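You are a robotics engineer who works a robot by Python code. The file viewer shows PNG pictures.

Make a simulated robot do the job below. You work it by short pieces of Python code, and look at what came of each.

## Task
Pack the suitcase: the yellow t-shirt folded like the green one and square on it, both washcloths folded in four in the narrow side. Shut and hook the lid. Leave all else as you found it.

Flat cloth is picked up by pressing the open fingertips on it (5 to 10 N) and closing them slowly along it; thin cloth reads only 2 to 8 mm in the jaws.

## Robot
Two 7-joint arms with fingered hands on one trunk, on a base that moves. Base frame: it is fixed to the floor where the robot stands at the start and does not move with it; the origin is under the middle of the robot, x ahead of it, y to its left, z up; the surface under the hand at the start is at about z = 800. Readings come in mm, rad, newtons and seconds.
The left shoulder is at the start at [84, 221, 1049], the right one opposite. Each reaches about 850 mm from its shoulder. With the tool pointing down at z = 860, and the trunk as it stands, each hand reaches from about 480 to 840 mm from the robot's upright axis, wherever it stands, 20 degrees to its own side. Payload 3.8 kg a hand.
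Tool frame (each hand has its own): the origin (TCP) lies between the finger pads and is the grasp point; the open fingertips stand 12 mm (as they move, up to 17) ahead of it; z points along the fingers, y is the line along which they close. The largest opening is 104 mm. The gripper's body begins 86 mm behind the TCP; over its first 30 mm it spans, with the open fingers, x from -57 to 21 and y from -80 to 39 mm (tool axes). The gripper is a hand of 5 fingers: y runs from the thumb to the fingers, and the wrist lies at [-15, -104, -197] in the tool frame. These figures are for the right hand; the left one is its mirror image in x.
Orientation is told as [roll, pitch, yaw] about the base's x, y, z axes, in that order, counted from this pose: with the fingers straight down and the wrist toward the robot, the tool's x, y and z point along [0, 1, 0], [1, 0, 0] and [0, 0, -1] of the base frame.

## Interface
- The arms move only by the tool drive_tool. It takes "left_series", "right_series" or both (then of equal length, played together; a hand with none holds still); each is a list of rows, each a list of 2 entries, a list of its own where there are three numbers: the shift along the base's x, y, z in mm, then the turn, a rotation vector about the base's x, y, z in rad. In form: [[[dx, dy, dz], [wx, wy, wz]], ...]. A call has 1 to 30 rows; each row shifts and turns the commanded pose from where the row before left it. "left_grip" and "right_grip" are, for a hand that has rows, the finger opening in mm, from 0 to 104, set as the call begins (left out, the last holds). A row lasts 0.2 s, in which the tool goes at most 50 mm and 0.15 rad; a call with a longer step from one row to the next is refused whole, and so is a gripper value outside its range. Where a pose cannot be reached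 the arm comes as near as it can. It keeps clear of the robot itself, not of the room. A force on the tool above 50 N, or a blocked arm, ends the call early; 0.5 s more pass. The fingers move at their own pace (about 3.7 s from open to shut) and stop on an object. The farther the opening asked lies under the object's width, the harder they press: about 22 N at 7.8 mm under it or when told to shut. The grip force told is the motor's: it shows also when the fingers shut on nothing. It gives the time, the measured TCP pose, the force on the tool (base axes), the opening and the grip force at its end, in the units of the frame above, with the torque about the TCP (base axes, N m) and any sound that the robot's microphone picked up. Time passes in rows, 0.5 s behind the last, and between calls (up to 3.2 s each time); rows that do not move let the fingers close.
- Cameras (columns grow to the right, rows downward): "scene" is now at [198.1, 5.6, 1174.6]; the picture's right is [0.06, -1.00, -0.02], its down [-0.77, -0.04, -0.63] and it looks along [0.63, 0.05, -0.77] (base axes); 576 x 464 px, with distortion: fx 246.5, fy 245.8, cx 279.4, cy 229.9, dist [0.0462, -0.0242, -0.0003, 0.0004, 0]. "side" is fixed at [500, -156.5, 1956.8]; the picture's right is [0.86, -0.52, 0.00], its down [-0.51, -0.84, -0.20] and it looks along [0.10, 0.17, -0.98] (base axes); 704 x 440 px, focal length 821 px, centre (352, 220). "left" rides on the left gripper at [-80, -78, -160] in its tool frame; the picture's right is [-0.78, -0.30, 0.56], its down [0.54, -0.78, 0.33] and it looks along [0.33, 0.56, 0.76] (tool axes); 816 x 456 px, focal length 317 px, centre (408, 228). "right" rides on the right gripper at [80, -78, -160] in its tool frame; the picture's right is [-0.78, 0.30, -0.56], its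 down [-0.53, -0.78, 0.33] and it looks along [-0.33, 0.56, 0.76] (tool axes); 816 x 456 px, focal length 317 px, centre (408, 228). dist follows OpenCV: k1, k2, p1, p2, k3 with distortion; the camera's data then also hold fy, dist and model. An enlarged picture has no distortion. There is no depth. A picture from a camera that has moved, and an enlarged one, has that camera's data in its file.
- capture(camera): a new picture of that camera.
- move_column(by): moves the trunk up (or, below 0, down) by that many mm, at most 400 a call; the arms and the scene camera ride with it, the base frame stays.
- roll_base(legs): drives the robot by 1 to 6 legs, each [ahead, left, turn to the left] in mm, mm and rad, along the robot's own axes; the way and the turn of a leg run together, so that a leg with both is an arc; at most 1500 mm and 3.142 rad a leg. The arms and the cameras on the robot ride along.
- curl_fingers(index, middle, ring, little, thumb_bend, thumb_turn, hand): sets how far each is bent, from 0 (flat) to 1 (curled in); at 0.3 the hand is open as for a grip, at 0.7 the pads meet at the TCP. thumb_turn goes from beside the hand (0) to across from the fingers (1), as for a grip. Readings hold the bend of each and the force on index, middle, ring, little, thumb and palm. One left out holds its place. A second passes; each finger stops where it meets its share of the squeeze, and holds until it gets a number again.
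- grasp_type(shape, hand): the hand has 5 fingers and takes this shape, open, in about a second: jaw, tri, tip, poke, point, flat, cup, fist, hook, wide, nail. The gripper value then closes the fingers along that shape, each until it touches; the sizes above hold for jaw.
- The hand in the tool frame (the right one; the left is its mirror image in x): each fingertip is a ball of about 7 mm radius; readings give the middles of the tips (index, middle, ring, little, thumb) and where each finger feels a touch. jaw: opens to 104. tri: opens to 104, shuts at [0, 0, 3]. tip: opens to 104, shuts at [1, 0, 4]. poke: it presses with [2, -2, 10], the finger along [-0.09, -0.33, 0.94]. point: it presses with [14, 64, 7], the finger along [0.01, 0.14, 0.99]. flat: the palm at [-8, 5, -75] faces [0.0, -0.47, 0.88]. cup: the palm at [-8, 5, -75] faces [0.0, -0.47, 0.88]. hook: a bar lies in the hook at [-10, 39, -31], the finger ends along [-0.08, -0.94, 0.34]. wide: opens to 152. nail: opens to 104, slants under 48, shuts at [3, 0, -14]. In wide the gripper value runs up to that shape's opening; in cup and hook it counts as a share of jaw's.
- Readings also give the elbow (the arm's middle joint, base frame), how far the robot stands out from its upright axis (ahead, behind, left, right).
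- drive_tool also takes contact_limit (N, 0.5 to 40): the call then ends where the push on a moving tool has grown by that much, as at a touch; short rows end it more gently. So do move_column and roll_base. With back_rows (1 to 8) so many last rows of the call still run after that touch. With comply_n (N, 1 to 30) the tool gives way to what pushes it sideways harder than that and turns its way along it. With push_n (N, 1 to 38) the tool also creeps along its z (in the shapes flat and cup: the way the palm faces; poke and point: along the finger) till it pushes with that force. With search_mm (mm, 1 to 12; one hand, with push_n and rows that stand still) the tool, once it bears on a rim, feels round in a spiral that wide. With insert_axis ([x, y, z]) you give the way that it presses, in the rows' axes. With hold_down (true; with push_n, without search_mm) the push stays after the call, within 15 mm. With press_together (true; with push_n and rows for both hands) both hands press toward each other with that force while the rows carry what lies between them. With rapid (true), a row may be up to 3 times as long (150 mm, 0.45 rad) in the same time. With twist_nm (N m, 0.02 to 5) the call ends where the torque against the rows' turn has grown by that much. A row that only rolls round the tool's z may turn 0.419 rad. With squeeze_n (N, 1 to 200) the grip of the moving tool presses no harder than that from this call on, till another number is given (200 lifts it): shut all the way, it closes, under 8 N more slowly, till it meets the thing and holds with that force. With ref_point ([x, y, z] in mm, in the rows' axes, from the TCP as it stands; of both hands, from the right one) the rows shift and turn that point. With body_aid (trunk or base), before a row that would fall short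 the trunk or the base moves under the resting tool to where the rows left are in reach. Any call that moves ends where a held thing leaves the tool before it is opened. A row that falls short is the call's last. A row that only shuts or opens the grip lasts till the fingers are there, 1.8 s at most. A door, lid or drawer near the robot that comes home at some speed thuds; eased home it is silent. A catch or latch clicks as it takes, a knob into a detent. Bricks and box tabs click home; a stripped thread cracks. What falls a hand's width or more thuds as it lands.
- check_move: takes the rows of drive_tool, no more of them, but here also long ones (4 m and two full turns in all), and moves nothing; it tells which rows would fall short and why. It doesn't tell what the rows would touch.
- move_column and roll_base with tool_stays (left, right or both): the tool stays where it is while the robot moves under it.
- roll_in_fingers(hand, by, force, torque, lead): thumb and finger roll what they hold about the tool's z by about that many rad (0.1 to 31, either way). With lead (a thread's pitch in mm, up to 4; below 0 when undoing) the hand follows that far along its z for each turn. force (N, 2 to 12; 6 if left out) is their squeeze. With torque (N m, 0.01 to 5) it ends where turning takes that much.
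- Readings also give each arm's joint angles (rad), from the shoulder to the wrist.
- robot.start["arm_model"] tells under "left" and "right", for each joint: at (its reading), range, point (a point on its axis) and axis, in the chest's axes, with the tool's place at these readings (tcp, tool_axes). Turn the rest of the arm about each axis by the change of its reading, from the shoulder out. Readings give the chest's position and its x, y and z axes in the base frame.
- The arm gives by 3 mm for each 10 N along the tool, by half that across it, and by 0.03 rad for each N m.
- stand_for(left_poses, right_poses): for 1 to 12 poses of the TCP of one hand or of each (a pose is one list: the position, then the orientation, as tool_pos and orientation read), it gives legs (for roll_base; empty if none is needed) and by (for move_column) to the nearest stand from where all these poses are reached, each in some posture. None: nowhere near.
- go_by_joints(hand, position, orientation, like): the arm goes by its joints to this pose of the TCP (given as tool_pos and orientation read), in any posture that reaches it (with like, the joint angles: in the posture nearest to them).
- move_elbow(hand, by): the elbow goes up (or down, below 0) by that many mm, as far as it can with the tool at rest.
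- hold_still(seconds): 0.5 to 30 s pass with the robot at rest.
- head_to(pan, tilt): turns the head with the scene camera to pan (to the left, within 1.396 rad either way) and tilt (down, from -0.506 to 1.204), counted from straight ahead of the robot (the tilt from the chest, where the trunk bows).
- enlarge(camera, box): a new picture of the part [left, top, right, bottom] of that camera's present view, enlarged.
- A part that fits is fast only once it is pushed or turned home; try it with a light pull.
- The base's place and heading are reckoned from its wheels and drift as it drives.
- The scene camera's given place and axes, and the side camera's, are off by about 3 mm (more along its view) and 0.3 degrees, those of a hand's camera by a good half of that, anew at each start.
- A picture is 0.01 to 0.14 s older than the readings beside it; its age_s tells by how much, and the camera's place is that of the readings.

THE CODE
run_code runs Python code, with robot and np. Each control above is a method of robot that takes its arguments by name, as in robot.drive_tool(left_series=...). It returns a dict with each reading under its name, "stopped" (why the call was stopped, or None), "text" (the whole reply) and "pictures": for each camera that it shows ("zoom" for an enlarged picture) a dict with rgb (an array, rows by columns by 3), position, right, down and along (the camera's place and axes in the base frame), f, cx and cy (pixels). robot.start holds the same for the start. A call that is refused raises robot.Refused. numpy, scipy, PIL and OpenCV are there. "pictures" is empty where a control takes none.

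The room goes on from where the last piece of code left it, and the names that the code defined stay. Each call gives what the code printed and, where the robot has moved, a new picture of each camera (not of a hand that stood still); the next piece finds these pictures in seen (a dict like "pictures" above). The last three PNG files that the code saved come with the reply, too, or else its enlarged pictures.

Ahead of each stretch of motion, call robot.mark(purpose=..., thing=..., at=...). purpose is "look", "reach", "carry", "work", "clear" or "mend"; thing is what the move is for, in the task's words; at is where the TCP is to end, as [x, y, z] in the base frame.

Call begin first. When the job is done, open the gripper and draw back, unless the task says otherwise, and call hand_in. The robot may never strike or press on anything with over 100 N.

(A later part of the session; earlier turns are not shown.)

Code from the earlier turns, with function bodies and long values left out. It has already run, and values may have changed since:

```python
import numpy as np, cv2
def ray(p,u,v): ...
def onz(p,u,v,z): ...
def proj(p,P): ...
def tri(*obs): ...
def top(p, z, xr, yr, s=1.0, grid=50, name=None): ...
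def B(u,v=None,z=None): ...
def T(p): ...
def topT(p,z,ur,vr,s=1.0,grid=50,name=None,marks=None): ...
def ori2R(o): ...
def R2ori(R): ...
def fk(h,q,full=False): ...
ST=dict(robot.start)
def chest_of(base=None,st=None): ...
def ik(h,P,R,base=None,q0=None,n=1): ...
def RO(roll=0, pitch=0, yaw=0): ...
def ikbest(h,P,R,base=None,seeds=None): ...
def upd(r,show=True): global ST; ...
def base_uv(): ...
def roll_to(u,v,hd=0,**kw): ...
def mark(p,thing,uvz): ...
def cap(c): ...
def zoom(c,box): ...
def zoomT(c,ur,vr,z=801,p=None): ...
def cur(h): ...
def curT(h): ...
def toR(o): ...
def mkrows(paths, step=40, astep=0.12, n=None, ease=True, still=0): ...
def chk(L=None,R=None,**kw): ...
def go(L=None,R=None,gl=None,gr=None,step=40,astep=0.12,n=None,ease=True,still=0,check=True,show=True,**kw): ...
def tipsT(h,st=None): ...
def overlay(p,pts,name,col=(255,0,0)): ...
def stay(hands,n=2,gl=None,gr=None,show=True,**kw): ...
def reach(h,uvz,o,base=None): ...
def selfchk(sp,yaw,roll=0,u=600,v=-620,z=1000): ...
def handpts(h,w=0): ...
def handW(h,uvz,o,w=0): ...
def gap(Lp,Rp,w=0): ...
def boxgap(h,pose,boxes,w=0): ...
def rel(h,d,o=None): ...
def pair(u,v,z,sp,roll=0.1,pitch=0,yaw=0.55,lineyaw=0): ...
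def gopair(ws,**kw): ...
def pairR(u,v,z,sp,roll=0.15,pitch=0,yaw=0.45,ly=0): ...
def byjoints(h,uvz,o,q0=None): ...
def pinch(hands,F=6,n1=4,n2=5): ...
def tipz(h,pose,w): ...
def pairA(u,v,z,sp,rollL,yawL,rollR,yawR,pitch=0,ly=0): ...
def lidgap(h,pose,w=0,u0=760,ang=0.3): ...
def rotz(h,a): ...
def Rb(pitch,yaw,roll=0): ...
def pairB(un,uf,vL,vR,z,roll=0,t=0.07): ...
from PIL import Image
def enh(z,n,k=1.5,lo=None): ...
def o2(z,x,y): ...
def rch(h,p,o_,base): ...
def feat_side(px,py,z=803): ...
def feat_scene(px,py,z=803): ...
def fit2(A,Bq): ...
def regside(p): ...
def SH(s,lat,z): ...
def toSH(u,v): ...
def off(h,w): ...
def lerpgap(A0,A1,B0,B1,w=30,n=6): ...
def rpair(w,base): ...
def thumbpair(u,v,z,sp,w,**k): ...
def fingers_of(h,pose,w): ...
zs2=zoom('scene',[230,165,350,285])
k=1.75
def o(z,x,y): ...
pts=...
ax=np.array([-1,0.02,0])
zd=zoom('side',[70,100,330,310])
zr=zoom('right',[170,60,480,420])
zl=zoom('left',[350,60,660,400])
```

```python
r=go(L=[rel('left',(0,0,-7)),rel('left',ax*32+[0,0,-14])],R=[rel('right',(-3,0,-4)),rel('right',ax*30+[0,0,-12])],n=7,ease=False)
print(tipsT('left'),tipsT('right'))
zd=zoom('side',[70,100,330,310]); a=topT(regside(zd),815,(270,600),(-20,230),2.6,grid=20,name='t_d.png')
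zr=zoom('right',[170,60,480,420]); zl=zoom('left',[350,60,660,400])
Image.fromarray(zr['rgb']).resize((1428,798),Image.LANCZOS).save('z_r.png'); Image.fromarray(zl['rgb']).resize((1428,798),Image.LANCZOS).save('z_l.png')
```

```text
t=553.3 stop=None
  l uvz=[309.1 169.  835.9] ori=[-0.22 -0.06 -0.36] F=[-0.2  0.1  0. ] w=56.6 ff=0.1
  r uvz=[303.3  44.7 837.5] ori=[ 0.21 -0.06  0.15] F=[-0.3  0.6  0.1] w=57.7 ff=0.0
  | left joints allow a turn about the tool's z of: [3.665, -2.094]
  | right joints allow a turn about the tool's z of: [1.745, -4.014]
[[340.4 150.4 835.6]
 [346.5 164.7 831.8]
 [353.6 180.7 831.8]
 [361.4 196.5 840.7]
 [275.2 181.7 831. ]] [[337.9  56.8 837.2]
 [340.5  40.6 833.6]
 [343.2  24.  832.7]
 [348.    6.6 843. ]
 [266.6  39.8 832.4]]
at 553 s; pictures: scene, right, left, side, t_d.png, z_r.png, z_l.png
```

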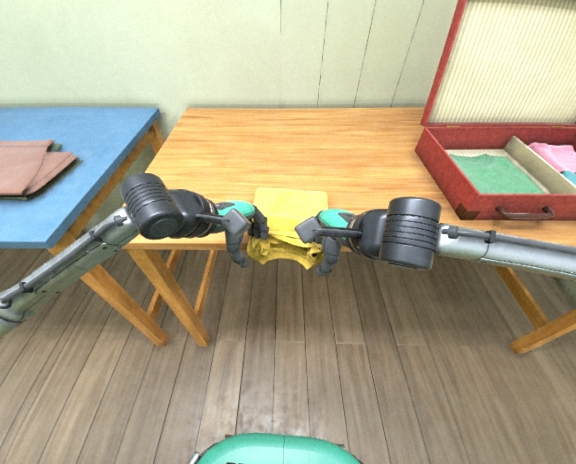

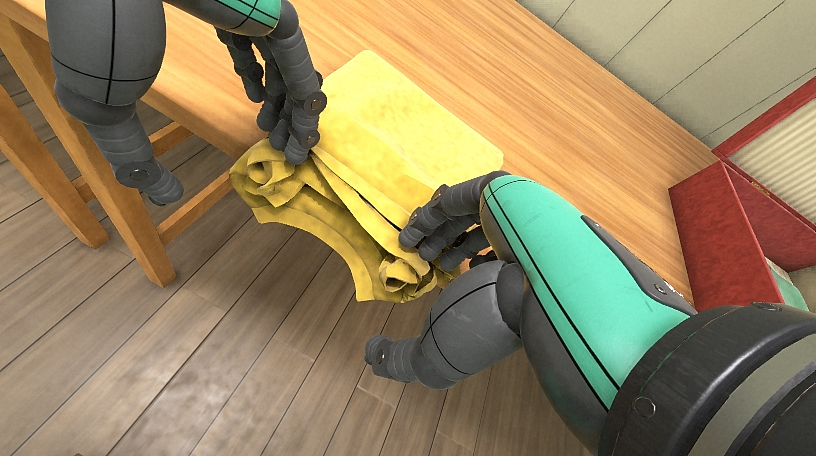

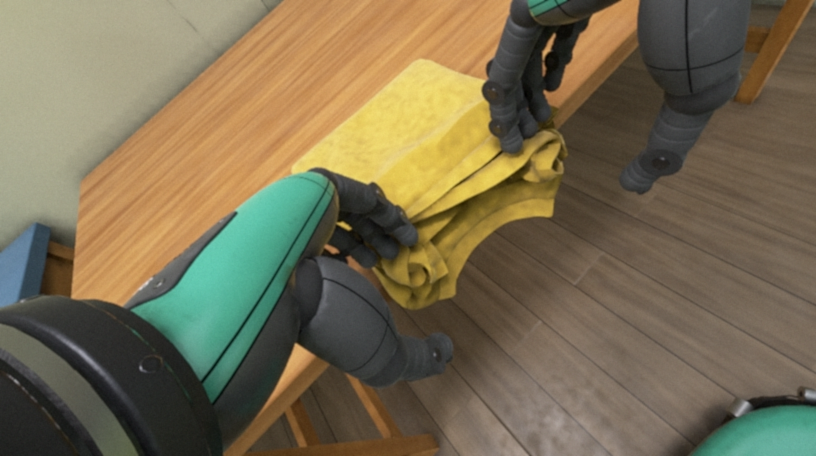

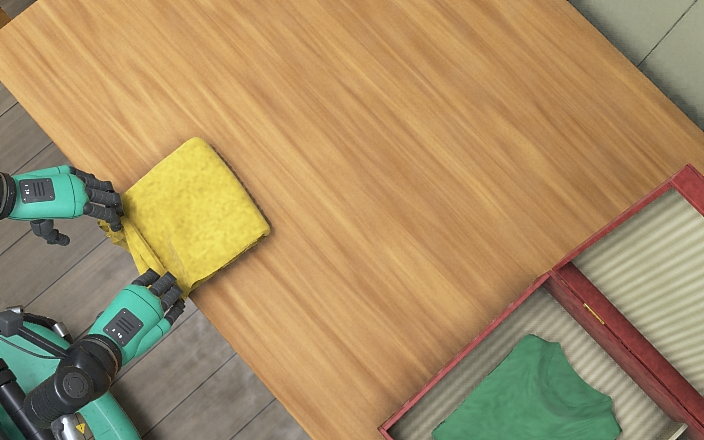

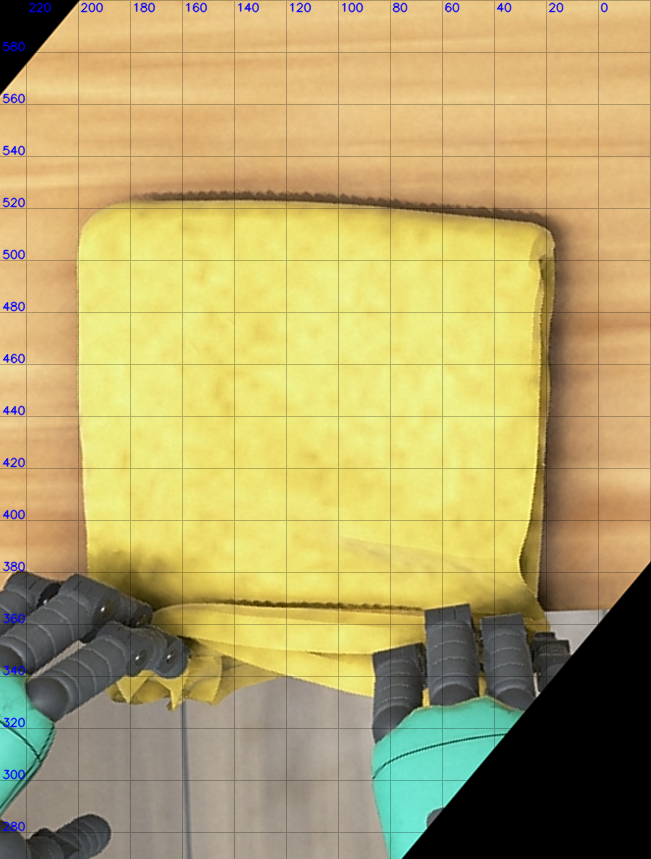

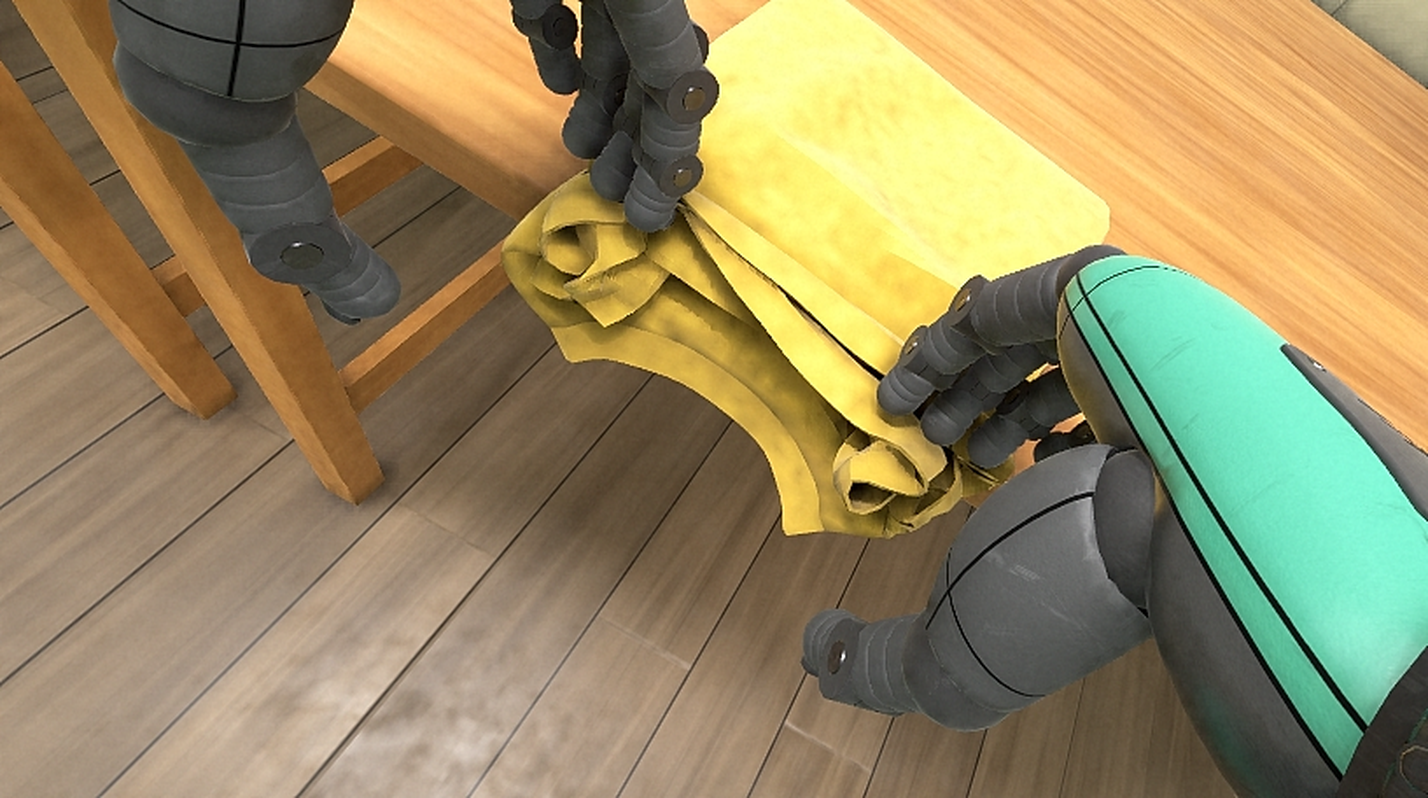

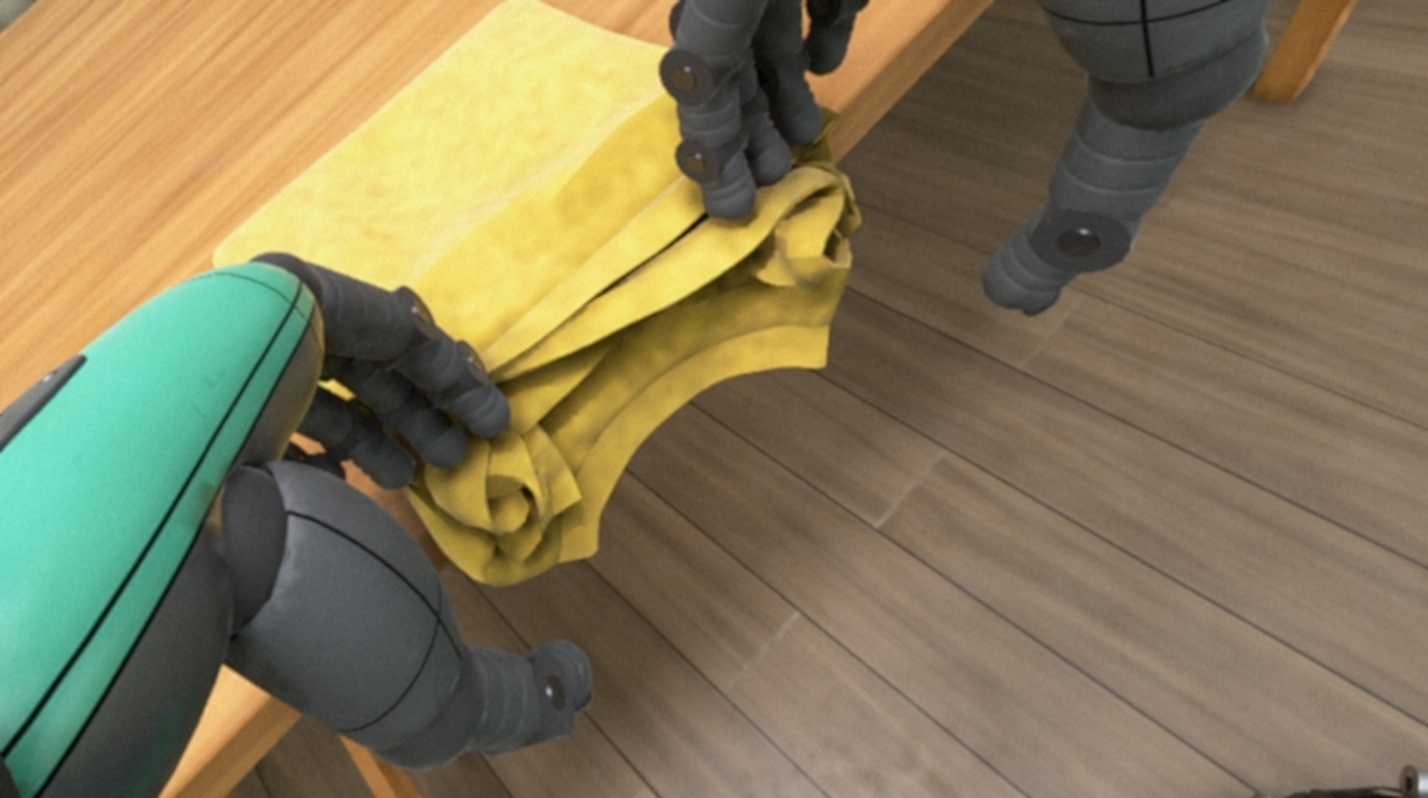

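```python
r=go(L=[rel('left',(-8,-3,-7)),rel('left',(-30,-4,-16)),rel('left',(-50,0,-16))],R=[rel('right',(-8,3,-6)),rel('right',(-30,4,-16)),rel('right',(-50,0,-16))],n=9,ease=False)
print(tipsT('left'),tipsT('right'))
zd=zoom('side',[70,100,330,310]); a=topT(regside(zd),815,(270,600),(-20,230),2.6,grid=20,name='t_d.png')
zr=zoom('right',[200,30,520,330]); zl=zoom('left',[290,30,610,330])
Image.fromarray(zr['rgb']).resize((1428,798),Image.LANCZOS).save('z_r.png'); Image.fromarray(zl['rgb']).resize((1428,798),Image.LANCZOS).save('z_l.png')
```

```text
t=555.6 stop=None
  l uvz=[258.8 169.  820.3] ori=[-0.21 -0.05 -0.36] F=[-0.2 -0.2 -0.1] w=56.6 ff=0.1
  r uvz=[253.1  44.4 820.8] ori=[ 0.21 -0.06  0.15] F=[0.1 0.4 0.3] w=57.5 ff=0.1
  | left joints allow a turn about the tool's z of: [3.84, -0.873]
  | right joints allow a turn about the tool's z of: [1.571, -0.873]
[[290.1 150.4 819.8]
 [296.2 164.7 816.1]
 [303.3 180.7 816.2]
 [311.2 196.5 825.1]
 [224.9 181.8 815.6]] [[287.6  56.5 820.5]
 [290.3  40.3 816.9]
 [293.   23.8 816. ]
 [297.8   6.3 826.3]
 [216.3  39.6 815.7]]
at 556 s; pictures: scene, right, left, side, t_d.png, z_r.png, z_l.png
```

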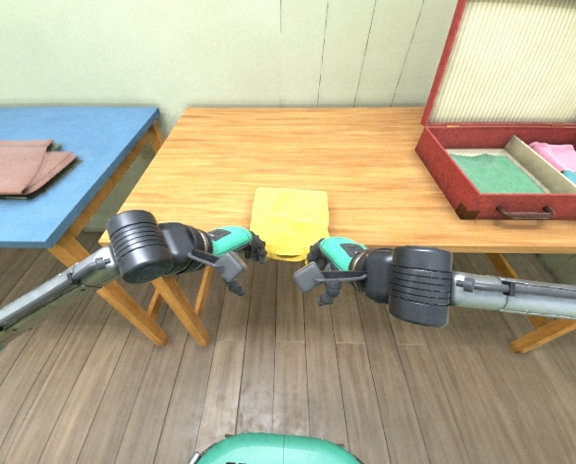

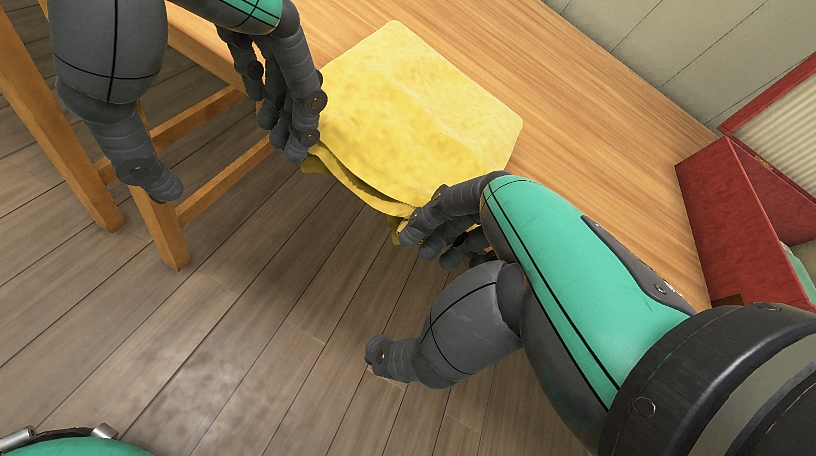

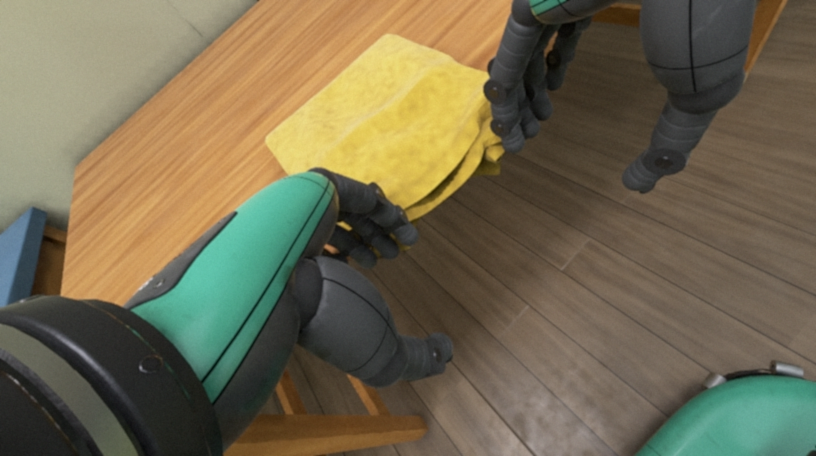

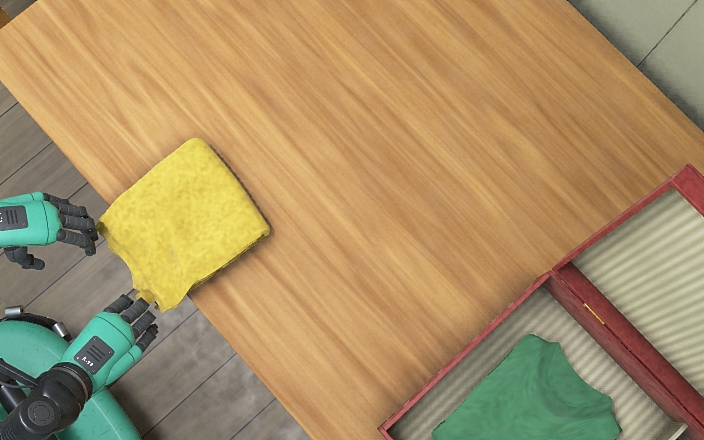

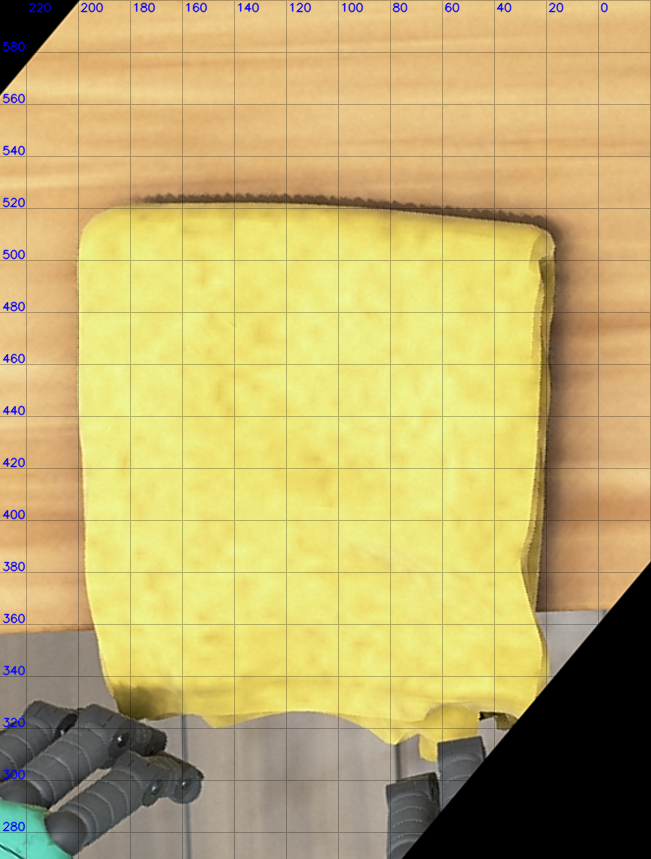

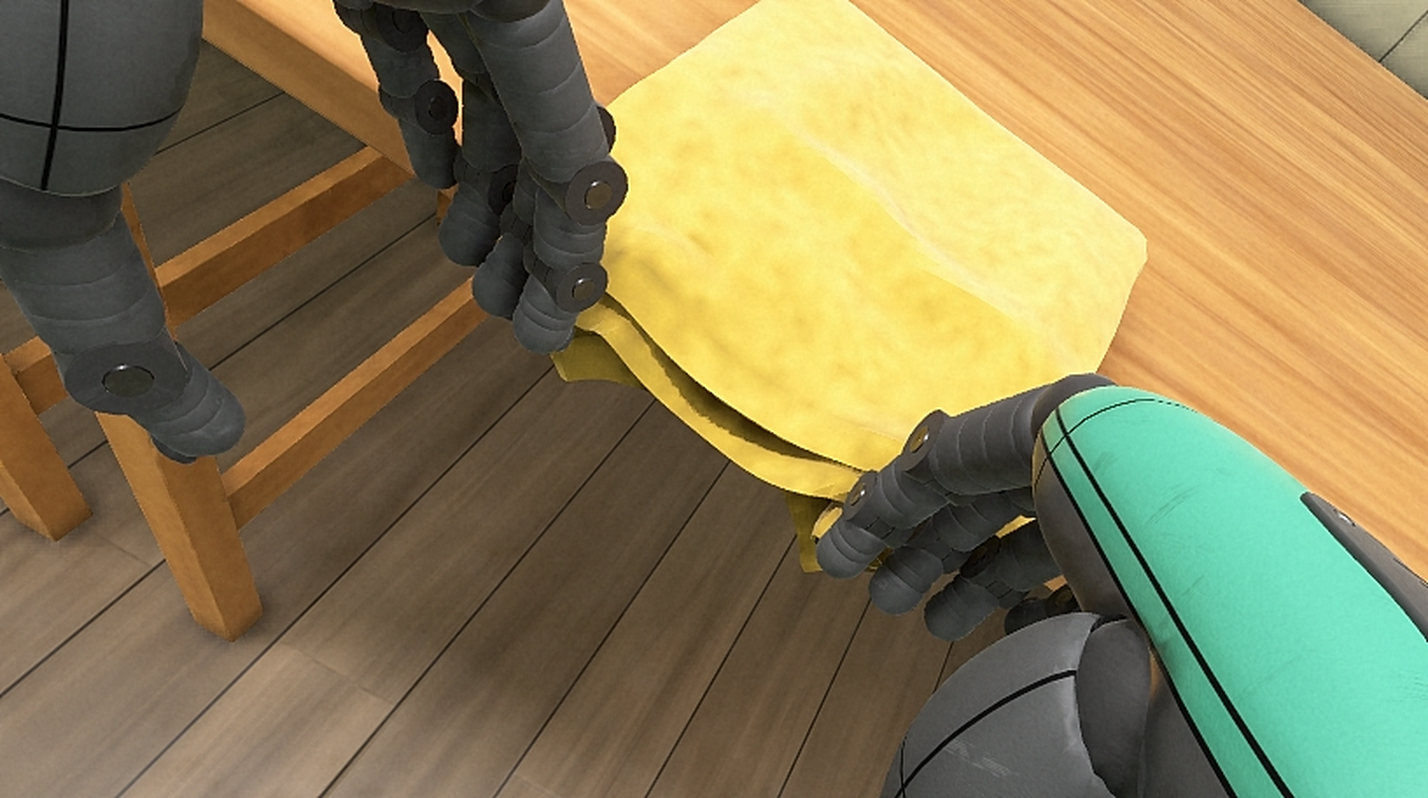

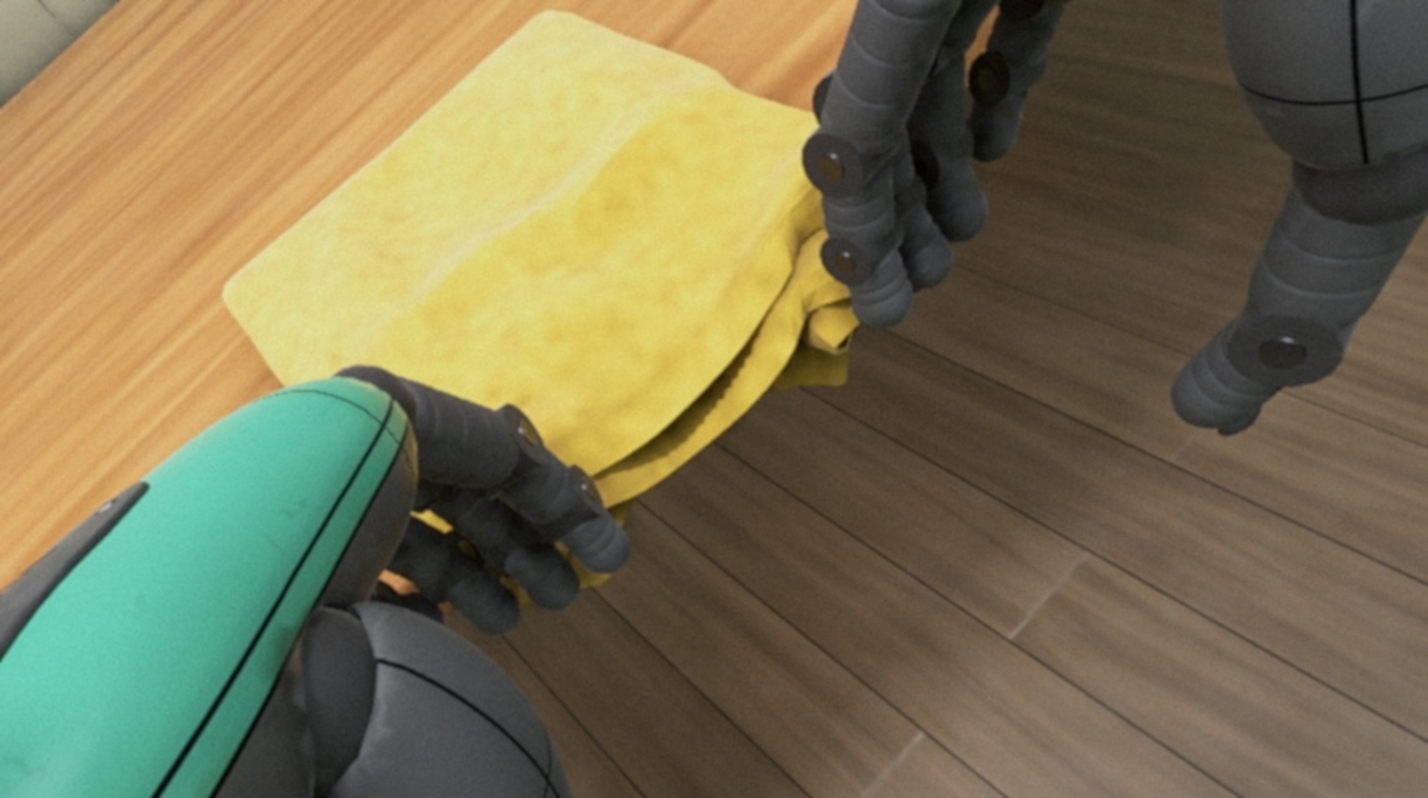

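```python
def pairY(u,v,z,sp,pitch,yaw=0.35,ly=0,du=0):
    return (((u+du,v+sp/2,z),RO(0,pitch,ly-yaw)),((u-du,v-sp/2,z),RO(0,pitch,ly+yaw)))
g0=pairY(280,106,798,130,-1.25)
gm=pairY(262,106,812,130,-0.65,yaw=0.42)
print(gap(*g0,80),gap(*gm,70),lerpgap((curT('left'),ST['left_orientation'] and ori2R(ST['left_orientation'])),gm[0],(curT('right'),ori2R(ST['right_orientation'])),gm[1],70),lerpgap(gm[0],g0[0],gm[1],g0[1],80))
chk(L=[gm[0],g0[0]],R=[gm[1],g0[1]])
```

```text
50.2 65.0 [31.7, 37.2, 43.3, 50.1, 57.3, 65.0] [65.0, 66.3, 65.4, 62.4, 57.3, 50.2]
rows 12 every row is in reach
at 556 s; pictures: scene, side
```

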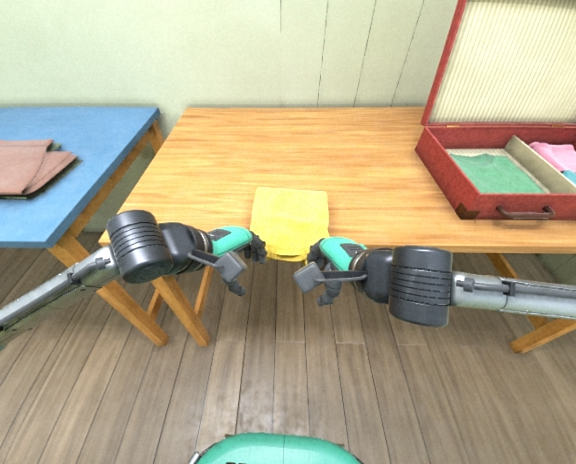

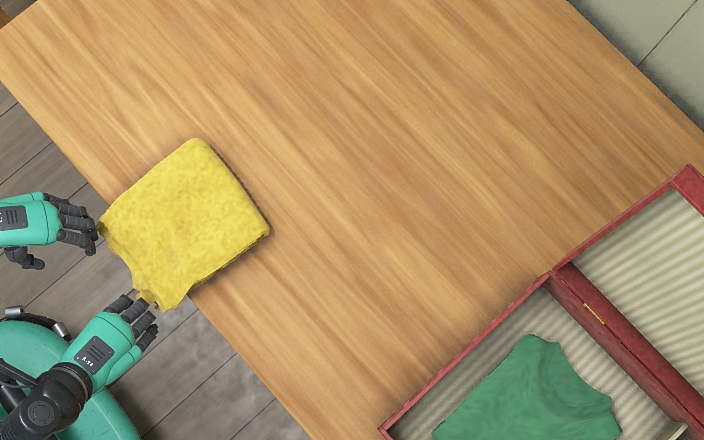

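```python
mark('reach','yellow t-shirt',(335,43,803))
r=gopair([gm,g0],gl=80,gr=80,step=30)
print(tipsT('left'),tipsT('right'),ST['left_joint angles'],ST['right_joint angles'],T(ST['left_elbow']),T(ST['right_elbow']))
zr=zoom('right',[170,60,480,380]); zl=zoom('left',[340,60,650,380])
Image.fromarray(zr['rgb']).resize((1428,798),Image.LANCZOS).save('z_r.png'); Image.fromarray(zl['rgb']).resize((1428,798),Image.LANCZOS).save('z_l.png')
zs2=zoom('scene',[230,175,350,295]); Image.fromarray(zs2['rgb']).resize((1152,922),Image.LANCZOS).save('z_s.png')
```

```text
t=558.6 stop=None
  l uvz=[279.7 170.7 797.7] ori=[-0.01 -1.25 -0.34] F=[-0.1  0.   0.1] w=77.1 ff=0.1
  r uvz=[280.3  41.7 798.9] ori=[ 0.01 -1.25  0.34] F=[-0.3  1.5  0.6] w=79.2 ff=0.0
  | left joints allow a turn about the tool's z of: [4.712, -1.396]
  | right joints allow a turn about the tool's z of: [2.793, -1.571]
[[295.1 159.3 841.6]
 [299.7 175.  842. ]
 [304.  191.4 842.3]
 [294.6 210.3 847.5]
 [268.9 174.4 751.3]] [[295.7  53.6 842.5]
 [301.4  38.3 841.8]
 [305.2  21.6 843.3]
 [296.1   2.8 847.5]
 [268.8  37.9 752.8]] [-0.098, 0.663, -0.658, 2.039, -2.133, -0.691, 2.395] [0.941, 0.871, -1.834, 2.028, -1.478, -1.342, 2.157] [-146.74879106  483.61349477  853.        ] [  36.2765677  -329.48842261  929.1       ]
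at 559 s; pictures: scene, right, left, side, z_r.png, z_l.png, z_s.png
```

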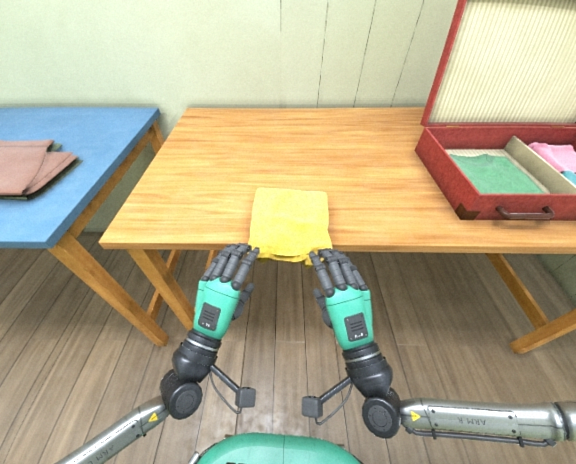

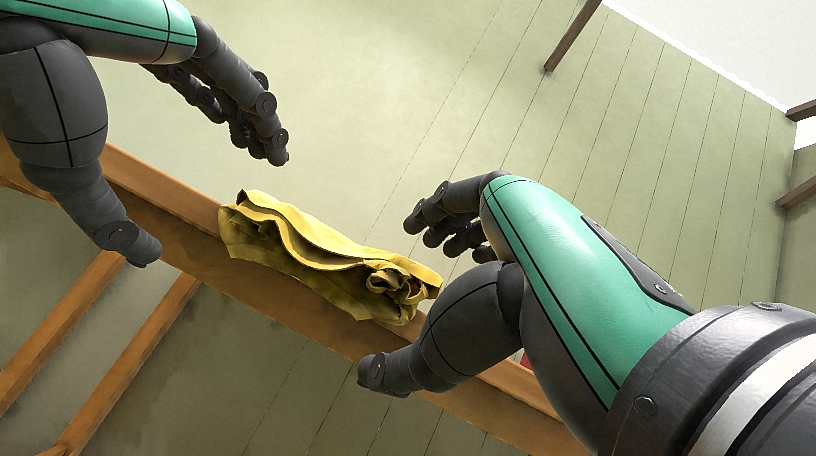

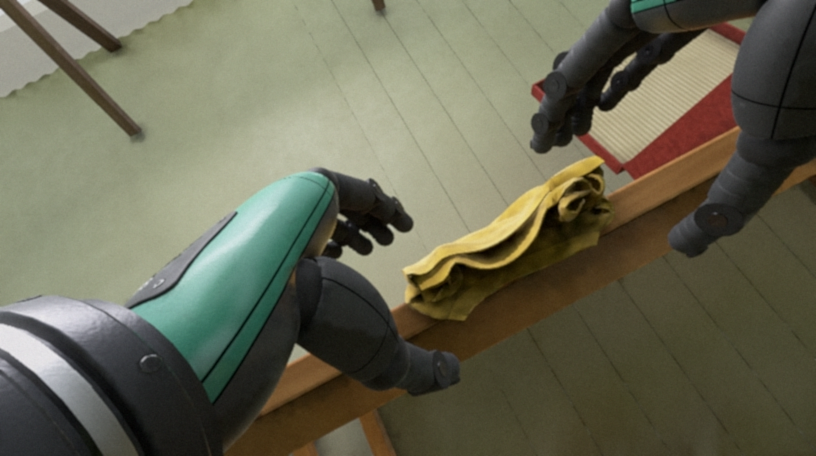

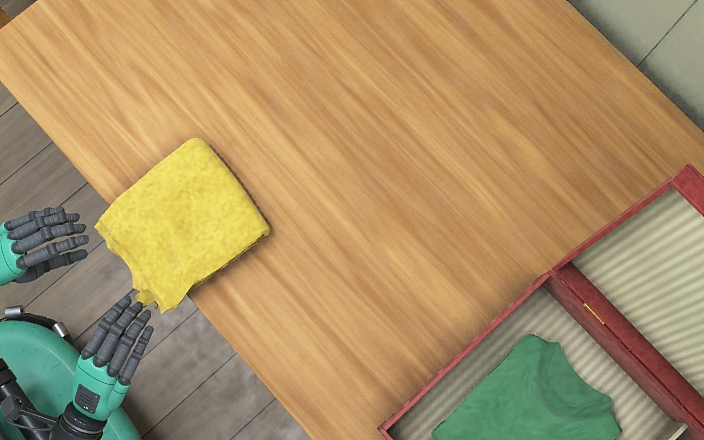

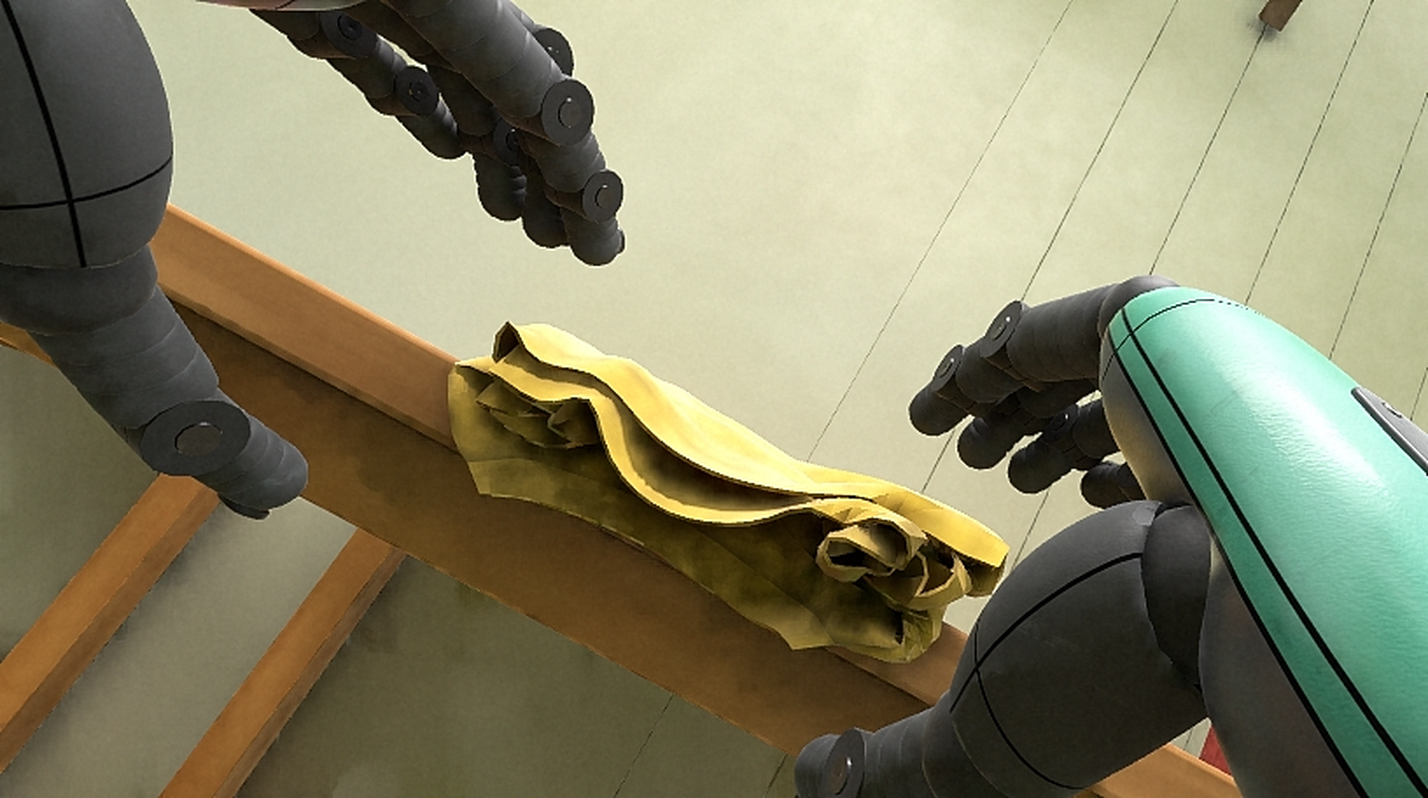

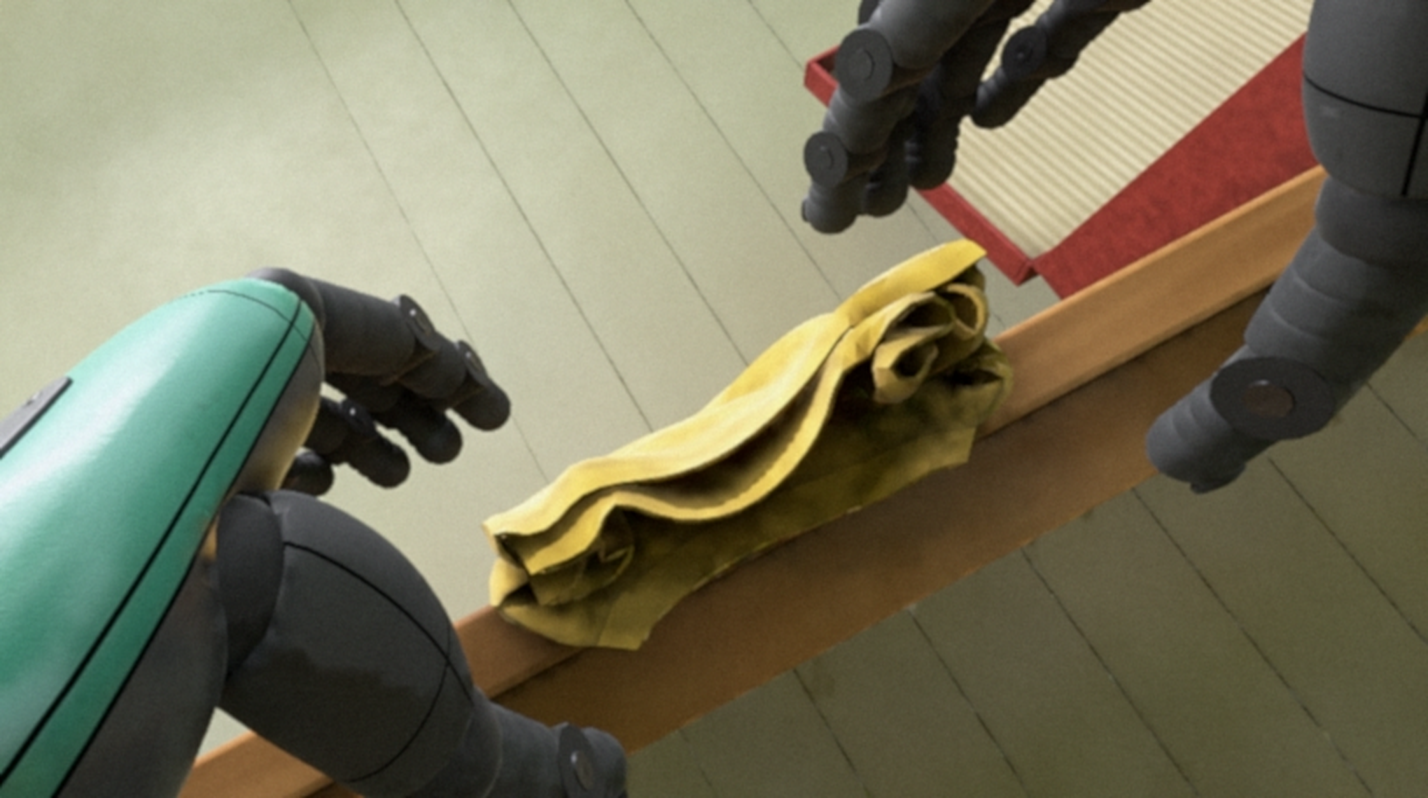

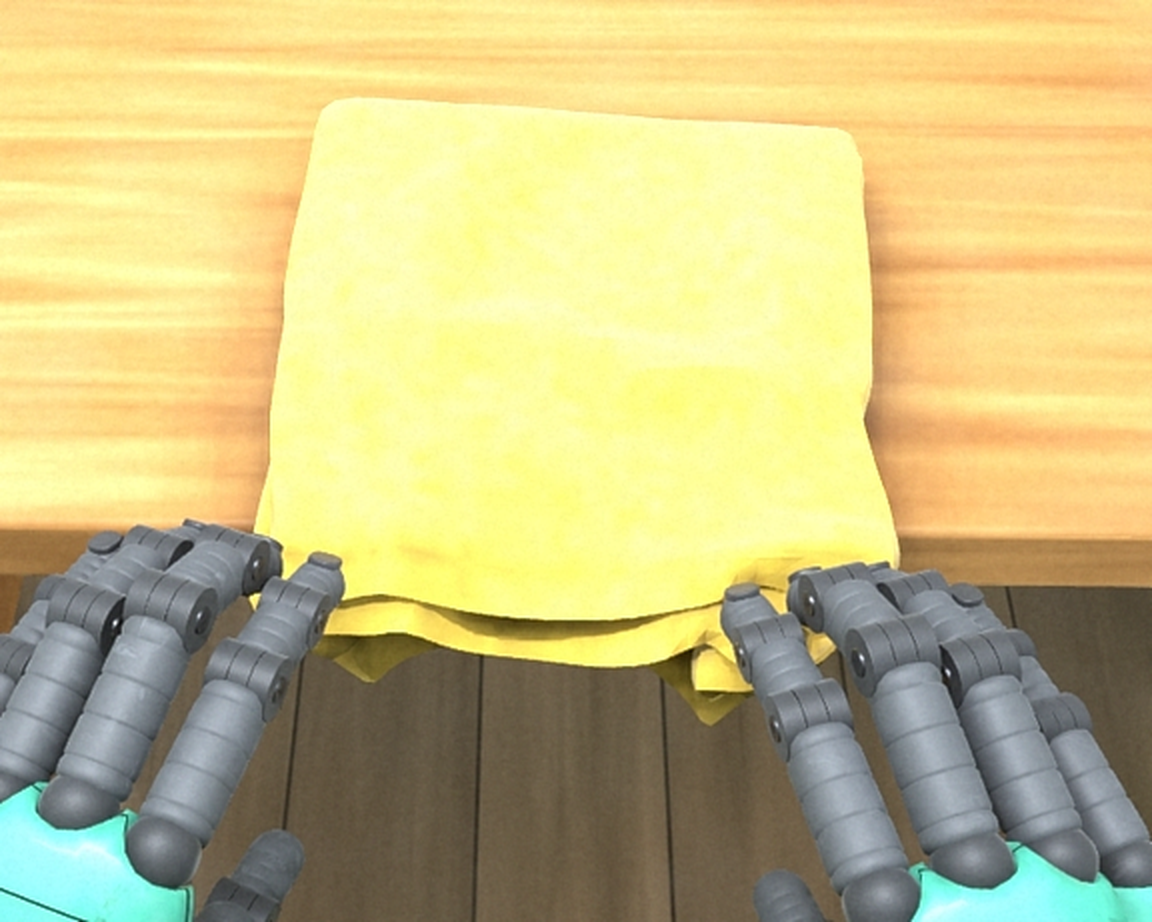

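```python
k=1.75
def o(z,x,y): return (z,x/k,y/k)
def os_(x,y): return (zs2,x/2,y/2)
pts={'collar tip L':[o(zr,479,493),o(zl,638,649),os_(370,682)],'collar tip R':[o(zr,792,649),o(zl,967,461),os_(711,725)],
'neck seam L':[o(zr,470,461),o(zl,598,646)],'neck seam R':[o(zr,833,645),o(zl,975,428)],
'hem corner L':[o(zr,508,322),o(zl,484,523)],'hem corner R':[o(zr,1008,548),o(zl,986,252)],'sh corner L':[o(zr,455,364),o(zl,493,603)],'sh corner R':[o(zr,935,640),o(zl,1008,360)]}
for n,ob in pts.items():
    r_=tri(*ob[:2]); s=str(np.round(T(r_[0])))+str(r_[1])
    if len(ob)>2: s+=' R+S '+str(np.round(T(tri(ob[0],ob[2])[0])))+' L+S '+str(np.round(T(tri(ob[1],ob[2])[0])))
    print(n,s)
# table's top front edge: scene on z=800, and the hand cameras' rays cut with z=800
print('scene edge',np.round(T(onz(zs2,100/2,529/2,800))),np.round(T(onz(zs2,1050/2,539/2,800))),'bottom',[np.round(T(onz(zs2,1050/2,586/2,z))) for z in (772,776,780)])
print('right cam top edge',np.round(T(onz(zr,170/k,205/k,800))),np.round(T(onz(zr,450/k,358/k,800))))
print('left cam top edge',np.round(T(onz(zl,1060/k,300/k,800))),np.round(T(onz(zl,470/k,617/k,800))))
print(T(np.array(zr['position'])),T(np.array(zl['position'])))
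```

```text
collar tip L [320. 153. 765.][0.2, 0.2] R+S [323. 159. 764.] L+S [319. 158. 766.]
collar tip R [301.  56. 769.][0.0, 0.0] R+S [309.  60. 768.] L+S [304.  60. 770.]
neck seam L [326. 163. 771.][0.0, 0.0]
neck seam R [305.  47. 775.][0.3, 0.3]
hem corner L [319. 175. 814.][3.4, 3.4]
hem corner R [302.  17. 817.][2.1, 2.1]
sh corner L [328. 185. 795.][1.5, 1.5]
sh corner R [318.  21. 788.][0.8, 0.8]
scene edge [345. 241. 800.] [355. -29. 800.] bottom [array([360., -36., 772.]), array([357., -34., 776.]), array([354., -33., 780.])]
right cam top edge [401. 350. 800.] [407. 229. 800.]
left cam top edge [373. -38. 800.] [375. 200. 800.]
[ 87.32244297  55.94095953 776.6       ] [ 86.02593379 156.12862875 774.6       ]
at 559 s; pictures: none, as the robot has not moved
```

```python
def th_pose(P,o_,w):
    t=T(toR(o_)@np.array([0,-(w/2+7),3.]))-T(np.zeros(3)); return (tuple(np.array(P,float)-t),o_)
oLg=RO(0,-1.42,-0.35); oRg=RO(0,-1.42,0.35)
TL=[(310,169,748),(349,167,750),(349,167,759),(342,167,768),(338,167,778),(337,167,787)]
TR=[(305,41,748),(335,43,750),(335,43,759),(333,43,768),(330,43,777),(328,43,785)]
Lg=[th_pose(P,oLg,78) for P in TL]; Rg=[th_pose(P,oRg,79) for P in TR]
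print(Lg[-1][0],Rg[-1][0],[gap(a_,b_,80) for a_,b_ in zip(Lg,Rg)])
SLAB=[((347,100,776),(1090,520,800)),((352,-900,776),(1090,100,800))]
print([boxgap('left',a_,SLAB,78)[0] for a_ in Lg],[boxgap('right',a_,SLAB,78)[1] for a_ in Rg])
cl=[th_pose((337,167,791),oLg,8),th_pose((328,43,790),oRg,8)]
up1=pairY(345,105,850,124,-1.3,du=4.5); up2=pairY(420,105,960,124,-0.9,yaw=0.38,du=4.5); up3=pairY(480,105,1030,124,-0.5,yaw=0.45,du=4.5)
print([gap(*w) for w in (up1,up2,up3)])
chk(L=Lg+[cl[0],up1[0],up2[0],up3[0]],R=Rg+[cl[1],up1[1],up2[1],up3[1]])
```

```text
(np.float64(340.7052770660527), np.float64(165.64746828964908), np.float64(832.9286575009141)) (np.float64(331.77583591965754), np.float64(44.37828770247925), np.float64(831.42298338234)) [40.5, 37.5, 37.5, 36.8, 36.7, 36.8]
[35.5, 18.0, 9.0, 1.4, 1.0, 2.0] [40.8, 22.6, 15.6, 12.4, 13.9, 15.9]
[43.5, 55.5, 58.3]
rows 14 every row is in reach
at 559 s; pictures: scene, side
```

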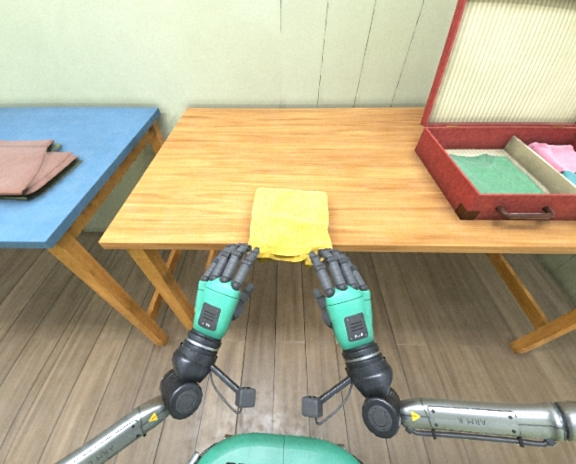

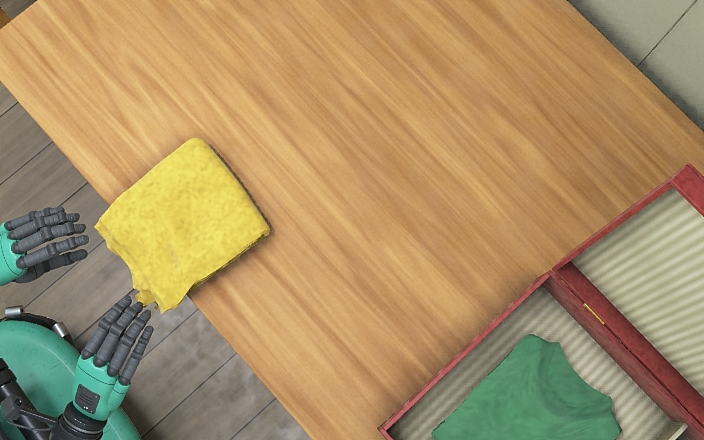

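```python
TL=[(305,169,748),(347,167,750),(347,167,758),(340,167,767),(336,167,777),(335,167,786)]
TR=[(300,41,748),(335,43,750),(335,43,758),(333,43,767),(330,43,776),(327,43,785)]
Lg=[th_pose(P,oLg,86) for P in TL]; Rg=[th_pose(P,oRg,87) for P in TR]
r=go(L=Lg[:1],R=Rg[:1],gl=88,gr=88,n=4)
r=go(L=Lg[1:],R=Rg[1:],step=7,contact_limit=4)
print(tipsT('left'),tipsT('right'))
zr=zoom('right',[100,130,480,420]); zl=zoom('left',[340,130,720,420])
Image.fromarray(zr['rgb']).resize((1428,798),Image.LANCZOS).save('z_r.png'); Image.fromarray(zl['rgb']).resize((1428,798),Image.LANCZOS).save('z_l.png')
```

```text
t=559.7 stop=None
  l uvz=[309.8 167.8 798.5] ori=[ 0.01 -1.42 -0.36] F=[0.  0.1 0.1] w=85.0 ff=0.1
  r uvz=[304.4  42.  798.1] ori=[-0.01 -1.42  0.36] F=[-0.2  1.3  0.7] w=87.4 ff=0.1
  | left joints allow a turn about the tool's z of: [2.967, -1.745]
  | right joints allow a turn about the tool's z of: [2.793, -1.745]
t=563.7 stop=None
  l uvz=[339.4 165.8 835.7] ori=[ 0.02 -1.42 -0.36] F=[-0.   0.3 -0.4] w=85.0 ff=0.1
  r uvz=[331.6  44.4 835.5] ori=[-0.02 -1.43  0.37] F=[0.  1.2 0.4] w=87.4 ff=0.1
  | left joints allow a turn about the tool's z of: [4.712, -1.396]
  | right joints allow a turn about the tool's z of: [2.967, -1.571]
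[[348.  155.7 885.6]
 [352.2 172.1 885.8]
 [357.3 189.8 886.2]
 [346.8 207.6 887.3]
 [334.7 167.6 783.7]] [[339.9  53.7 885.1]
 [345.7  38.  885.5]
 [348.3  22.4 885.6]
 [337.8   1.5 889. ]
 [327.1  43.5 784.3]]
at 564 s; pictures: scene, right, left, side, z_r.png, z_l.png
```

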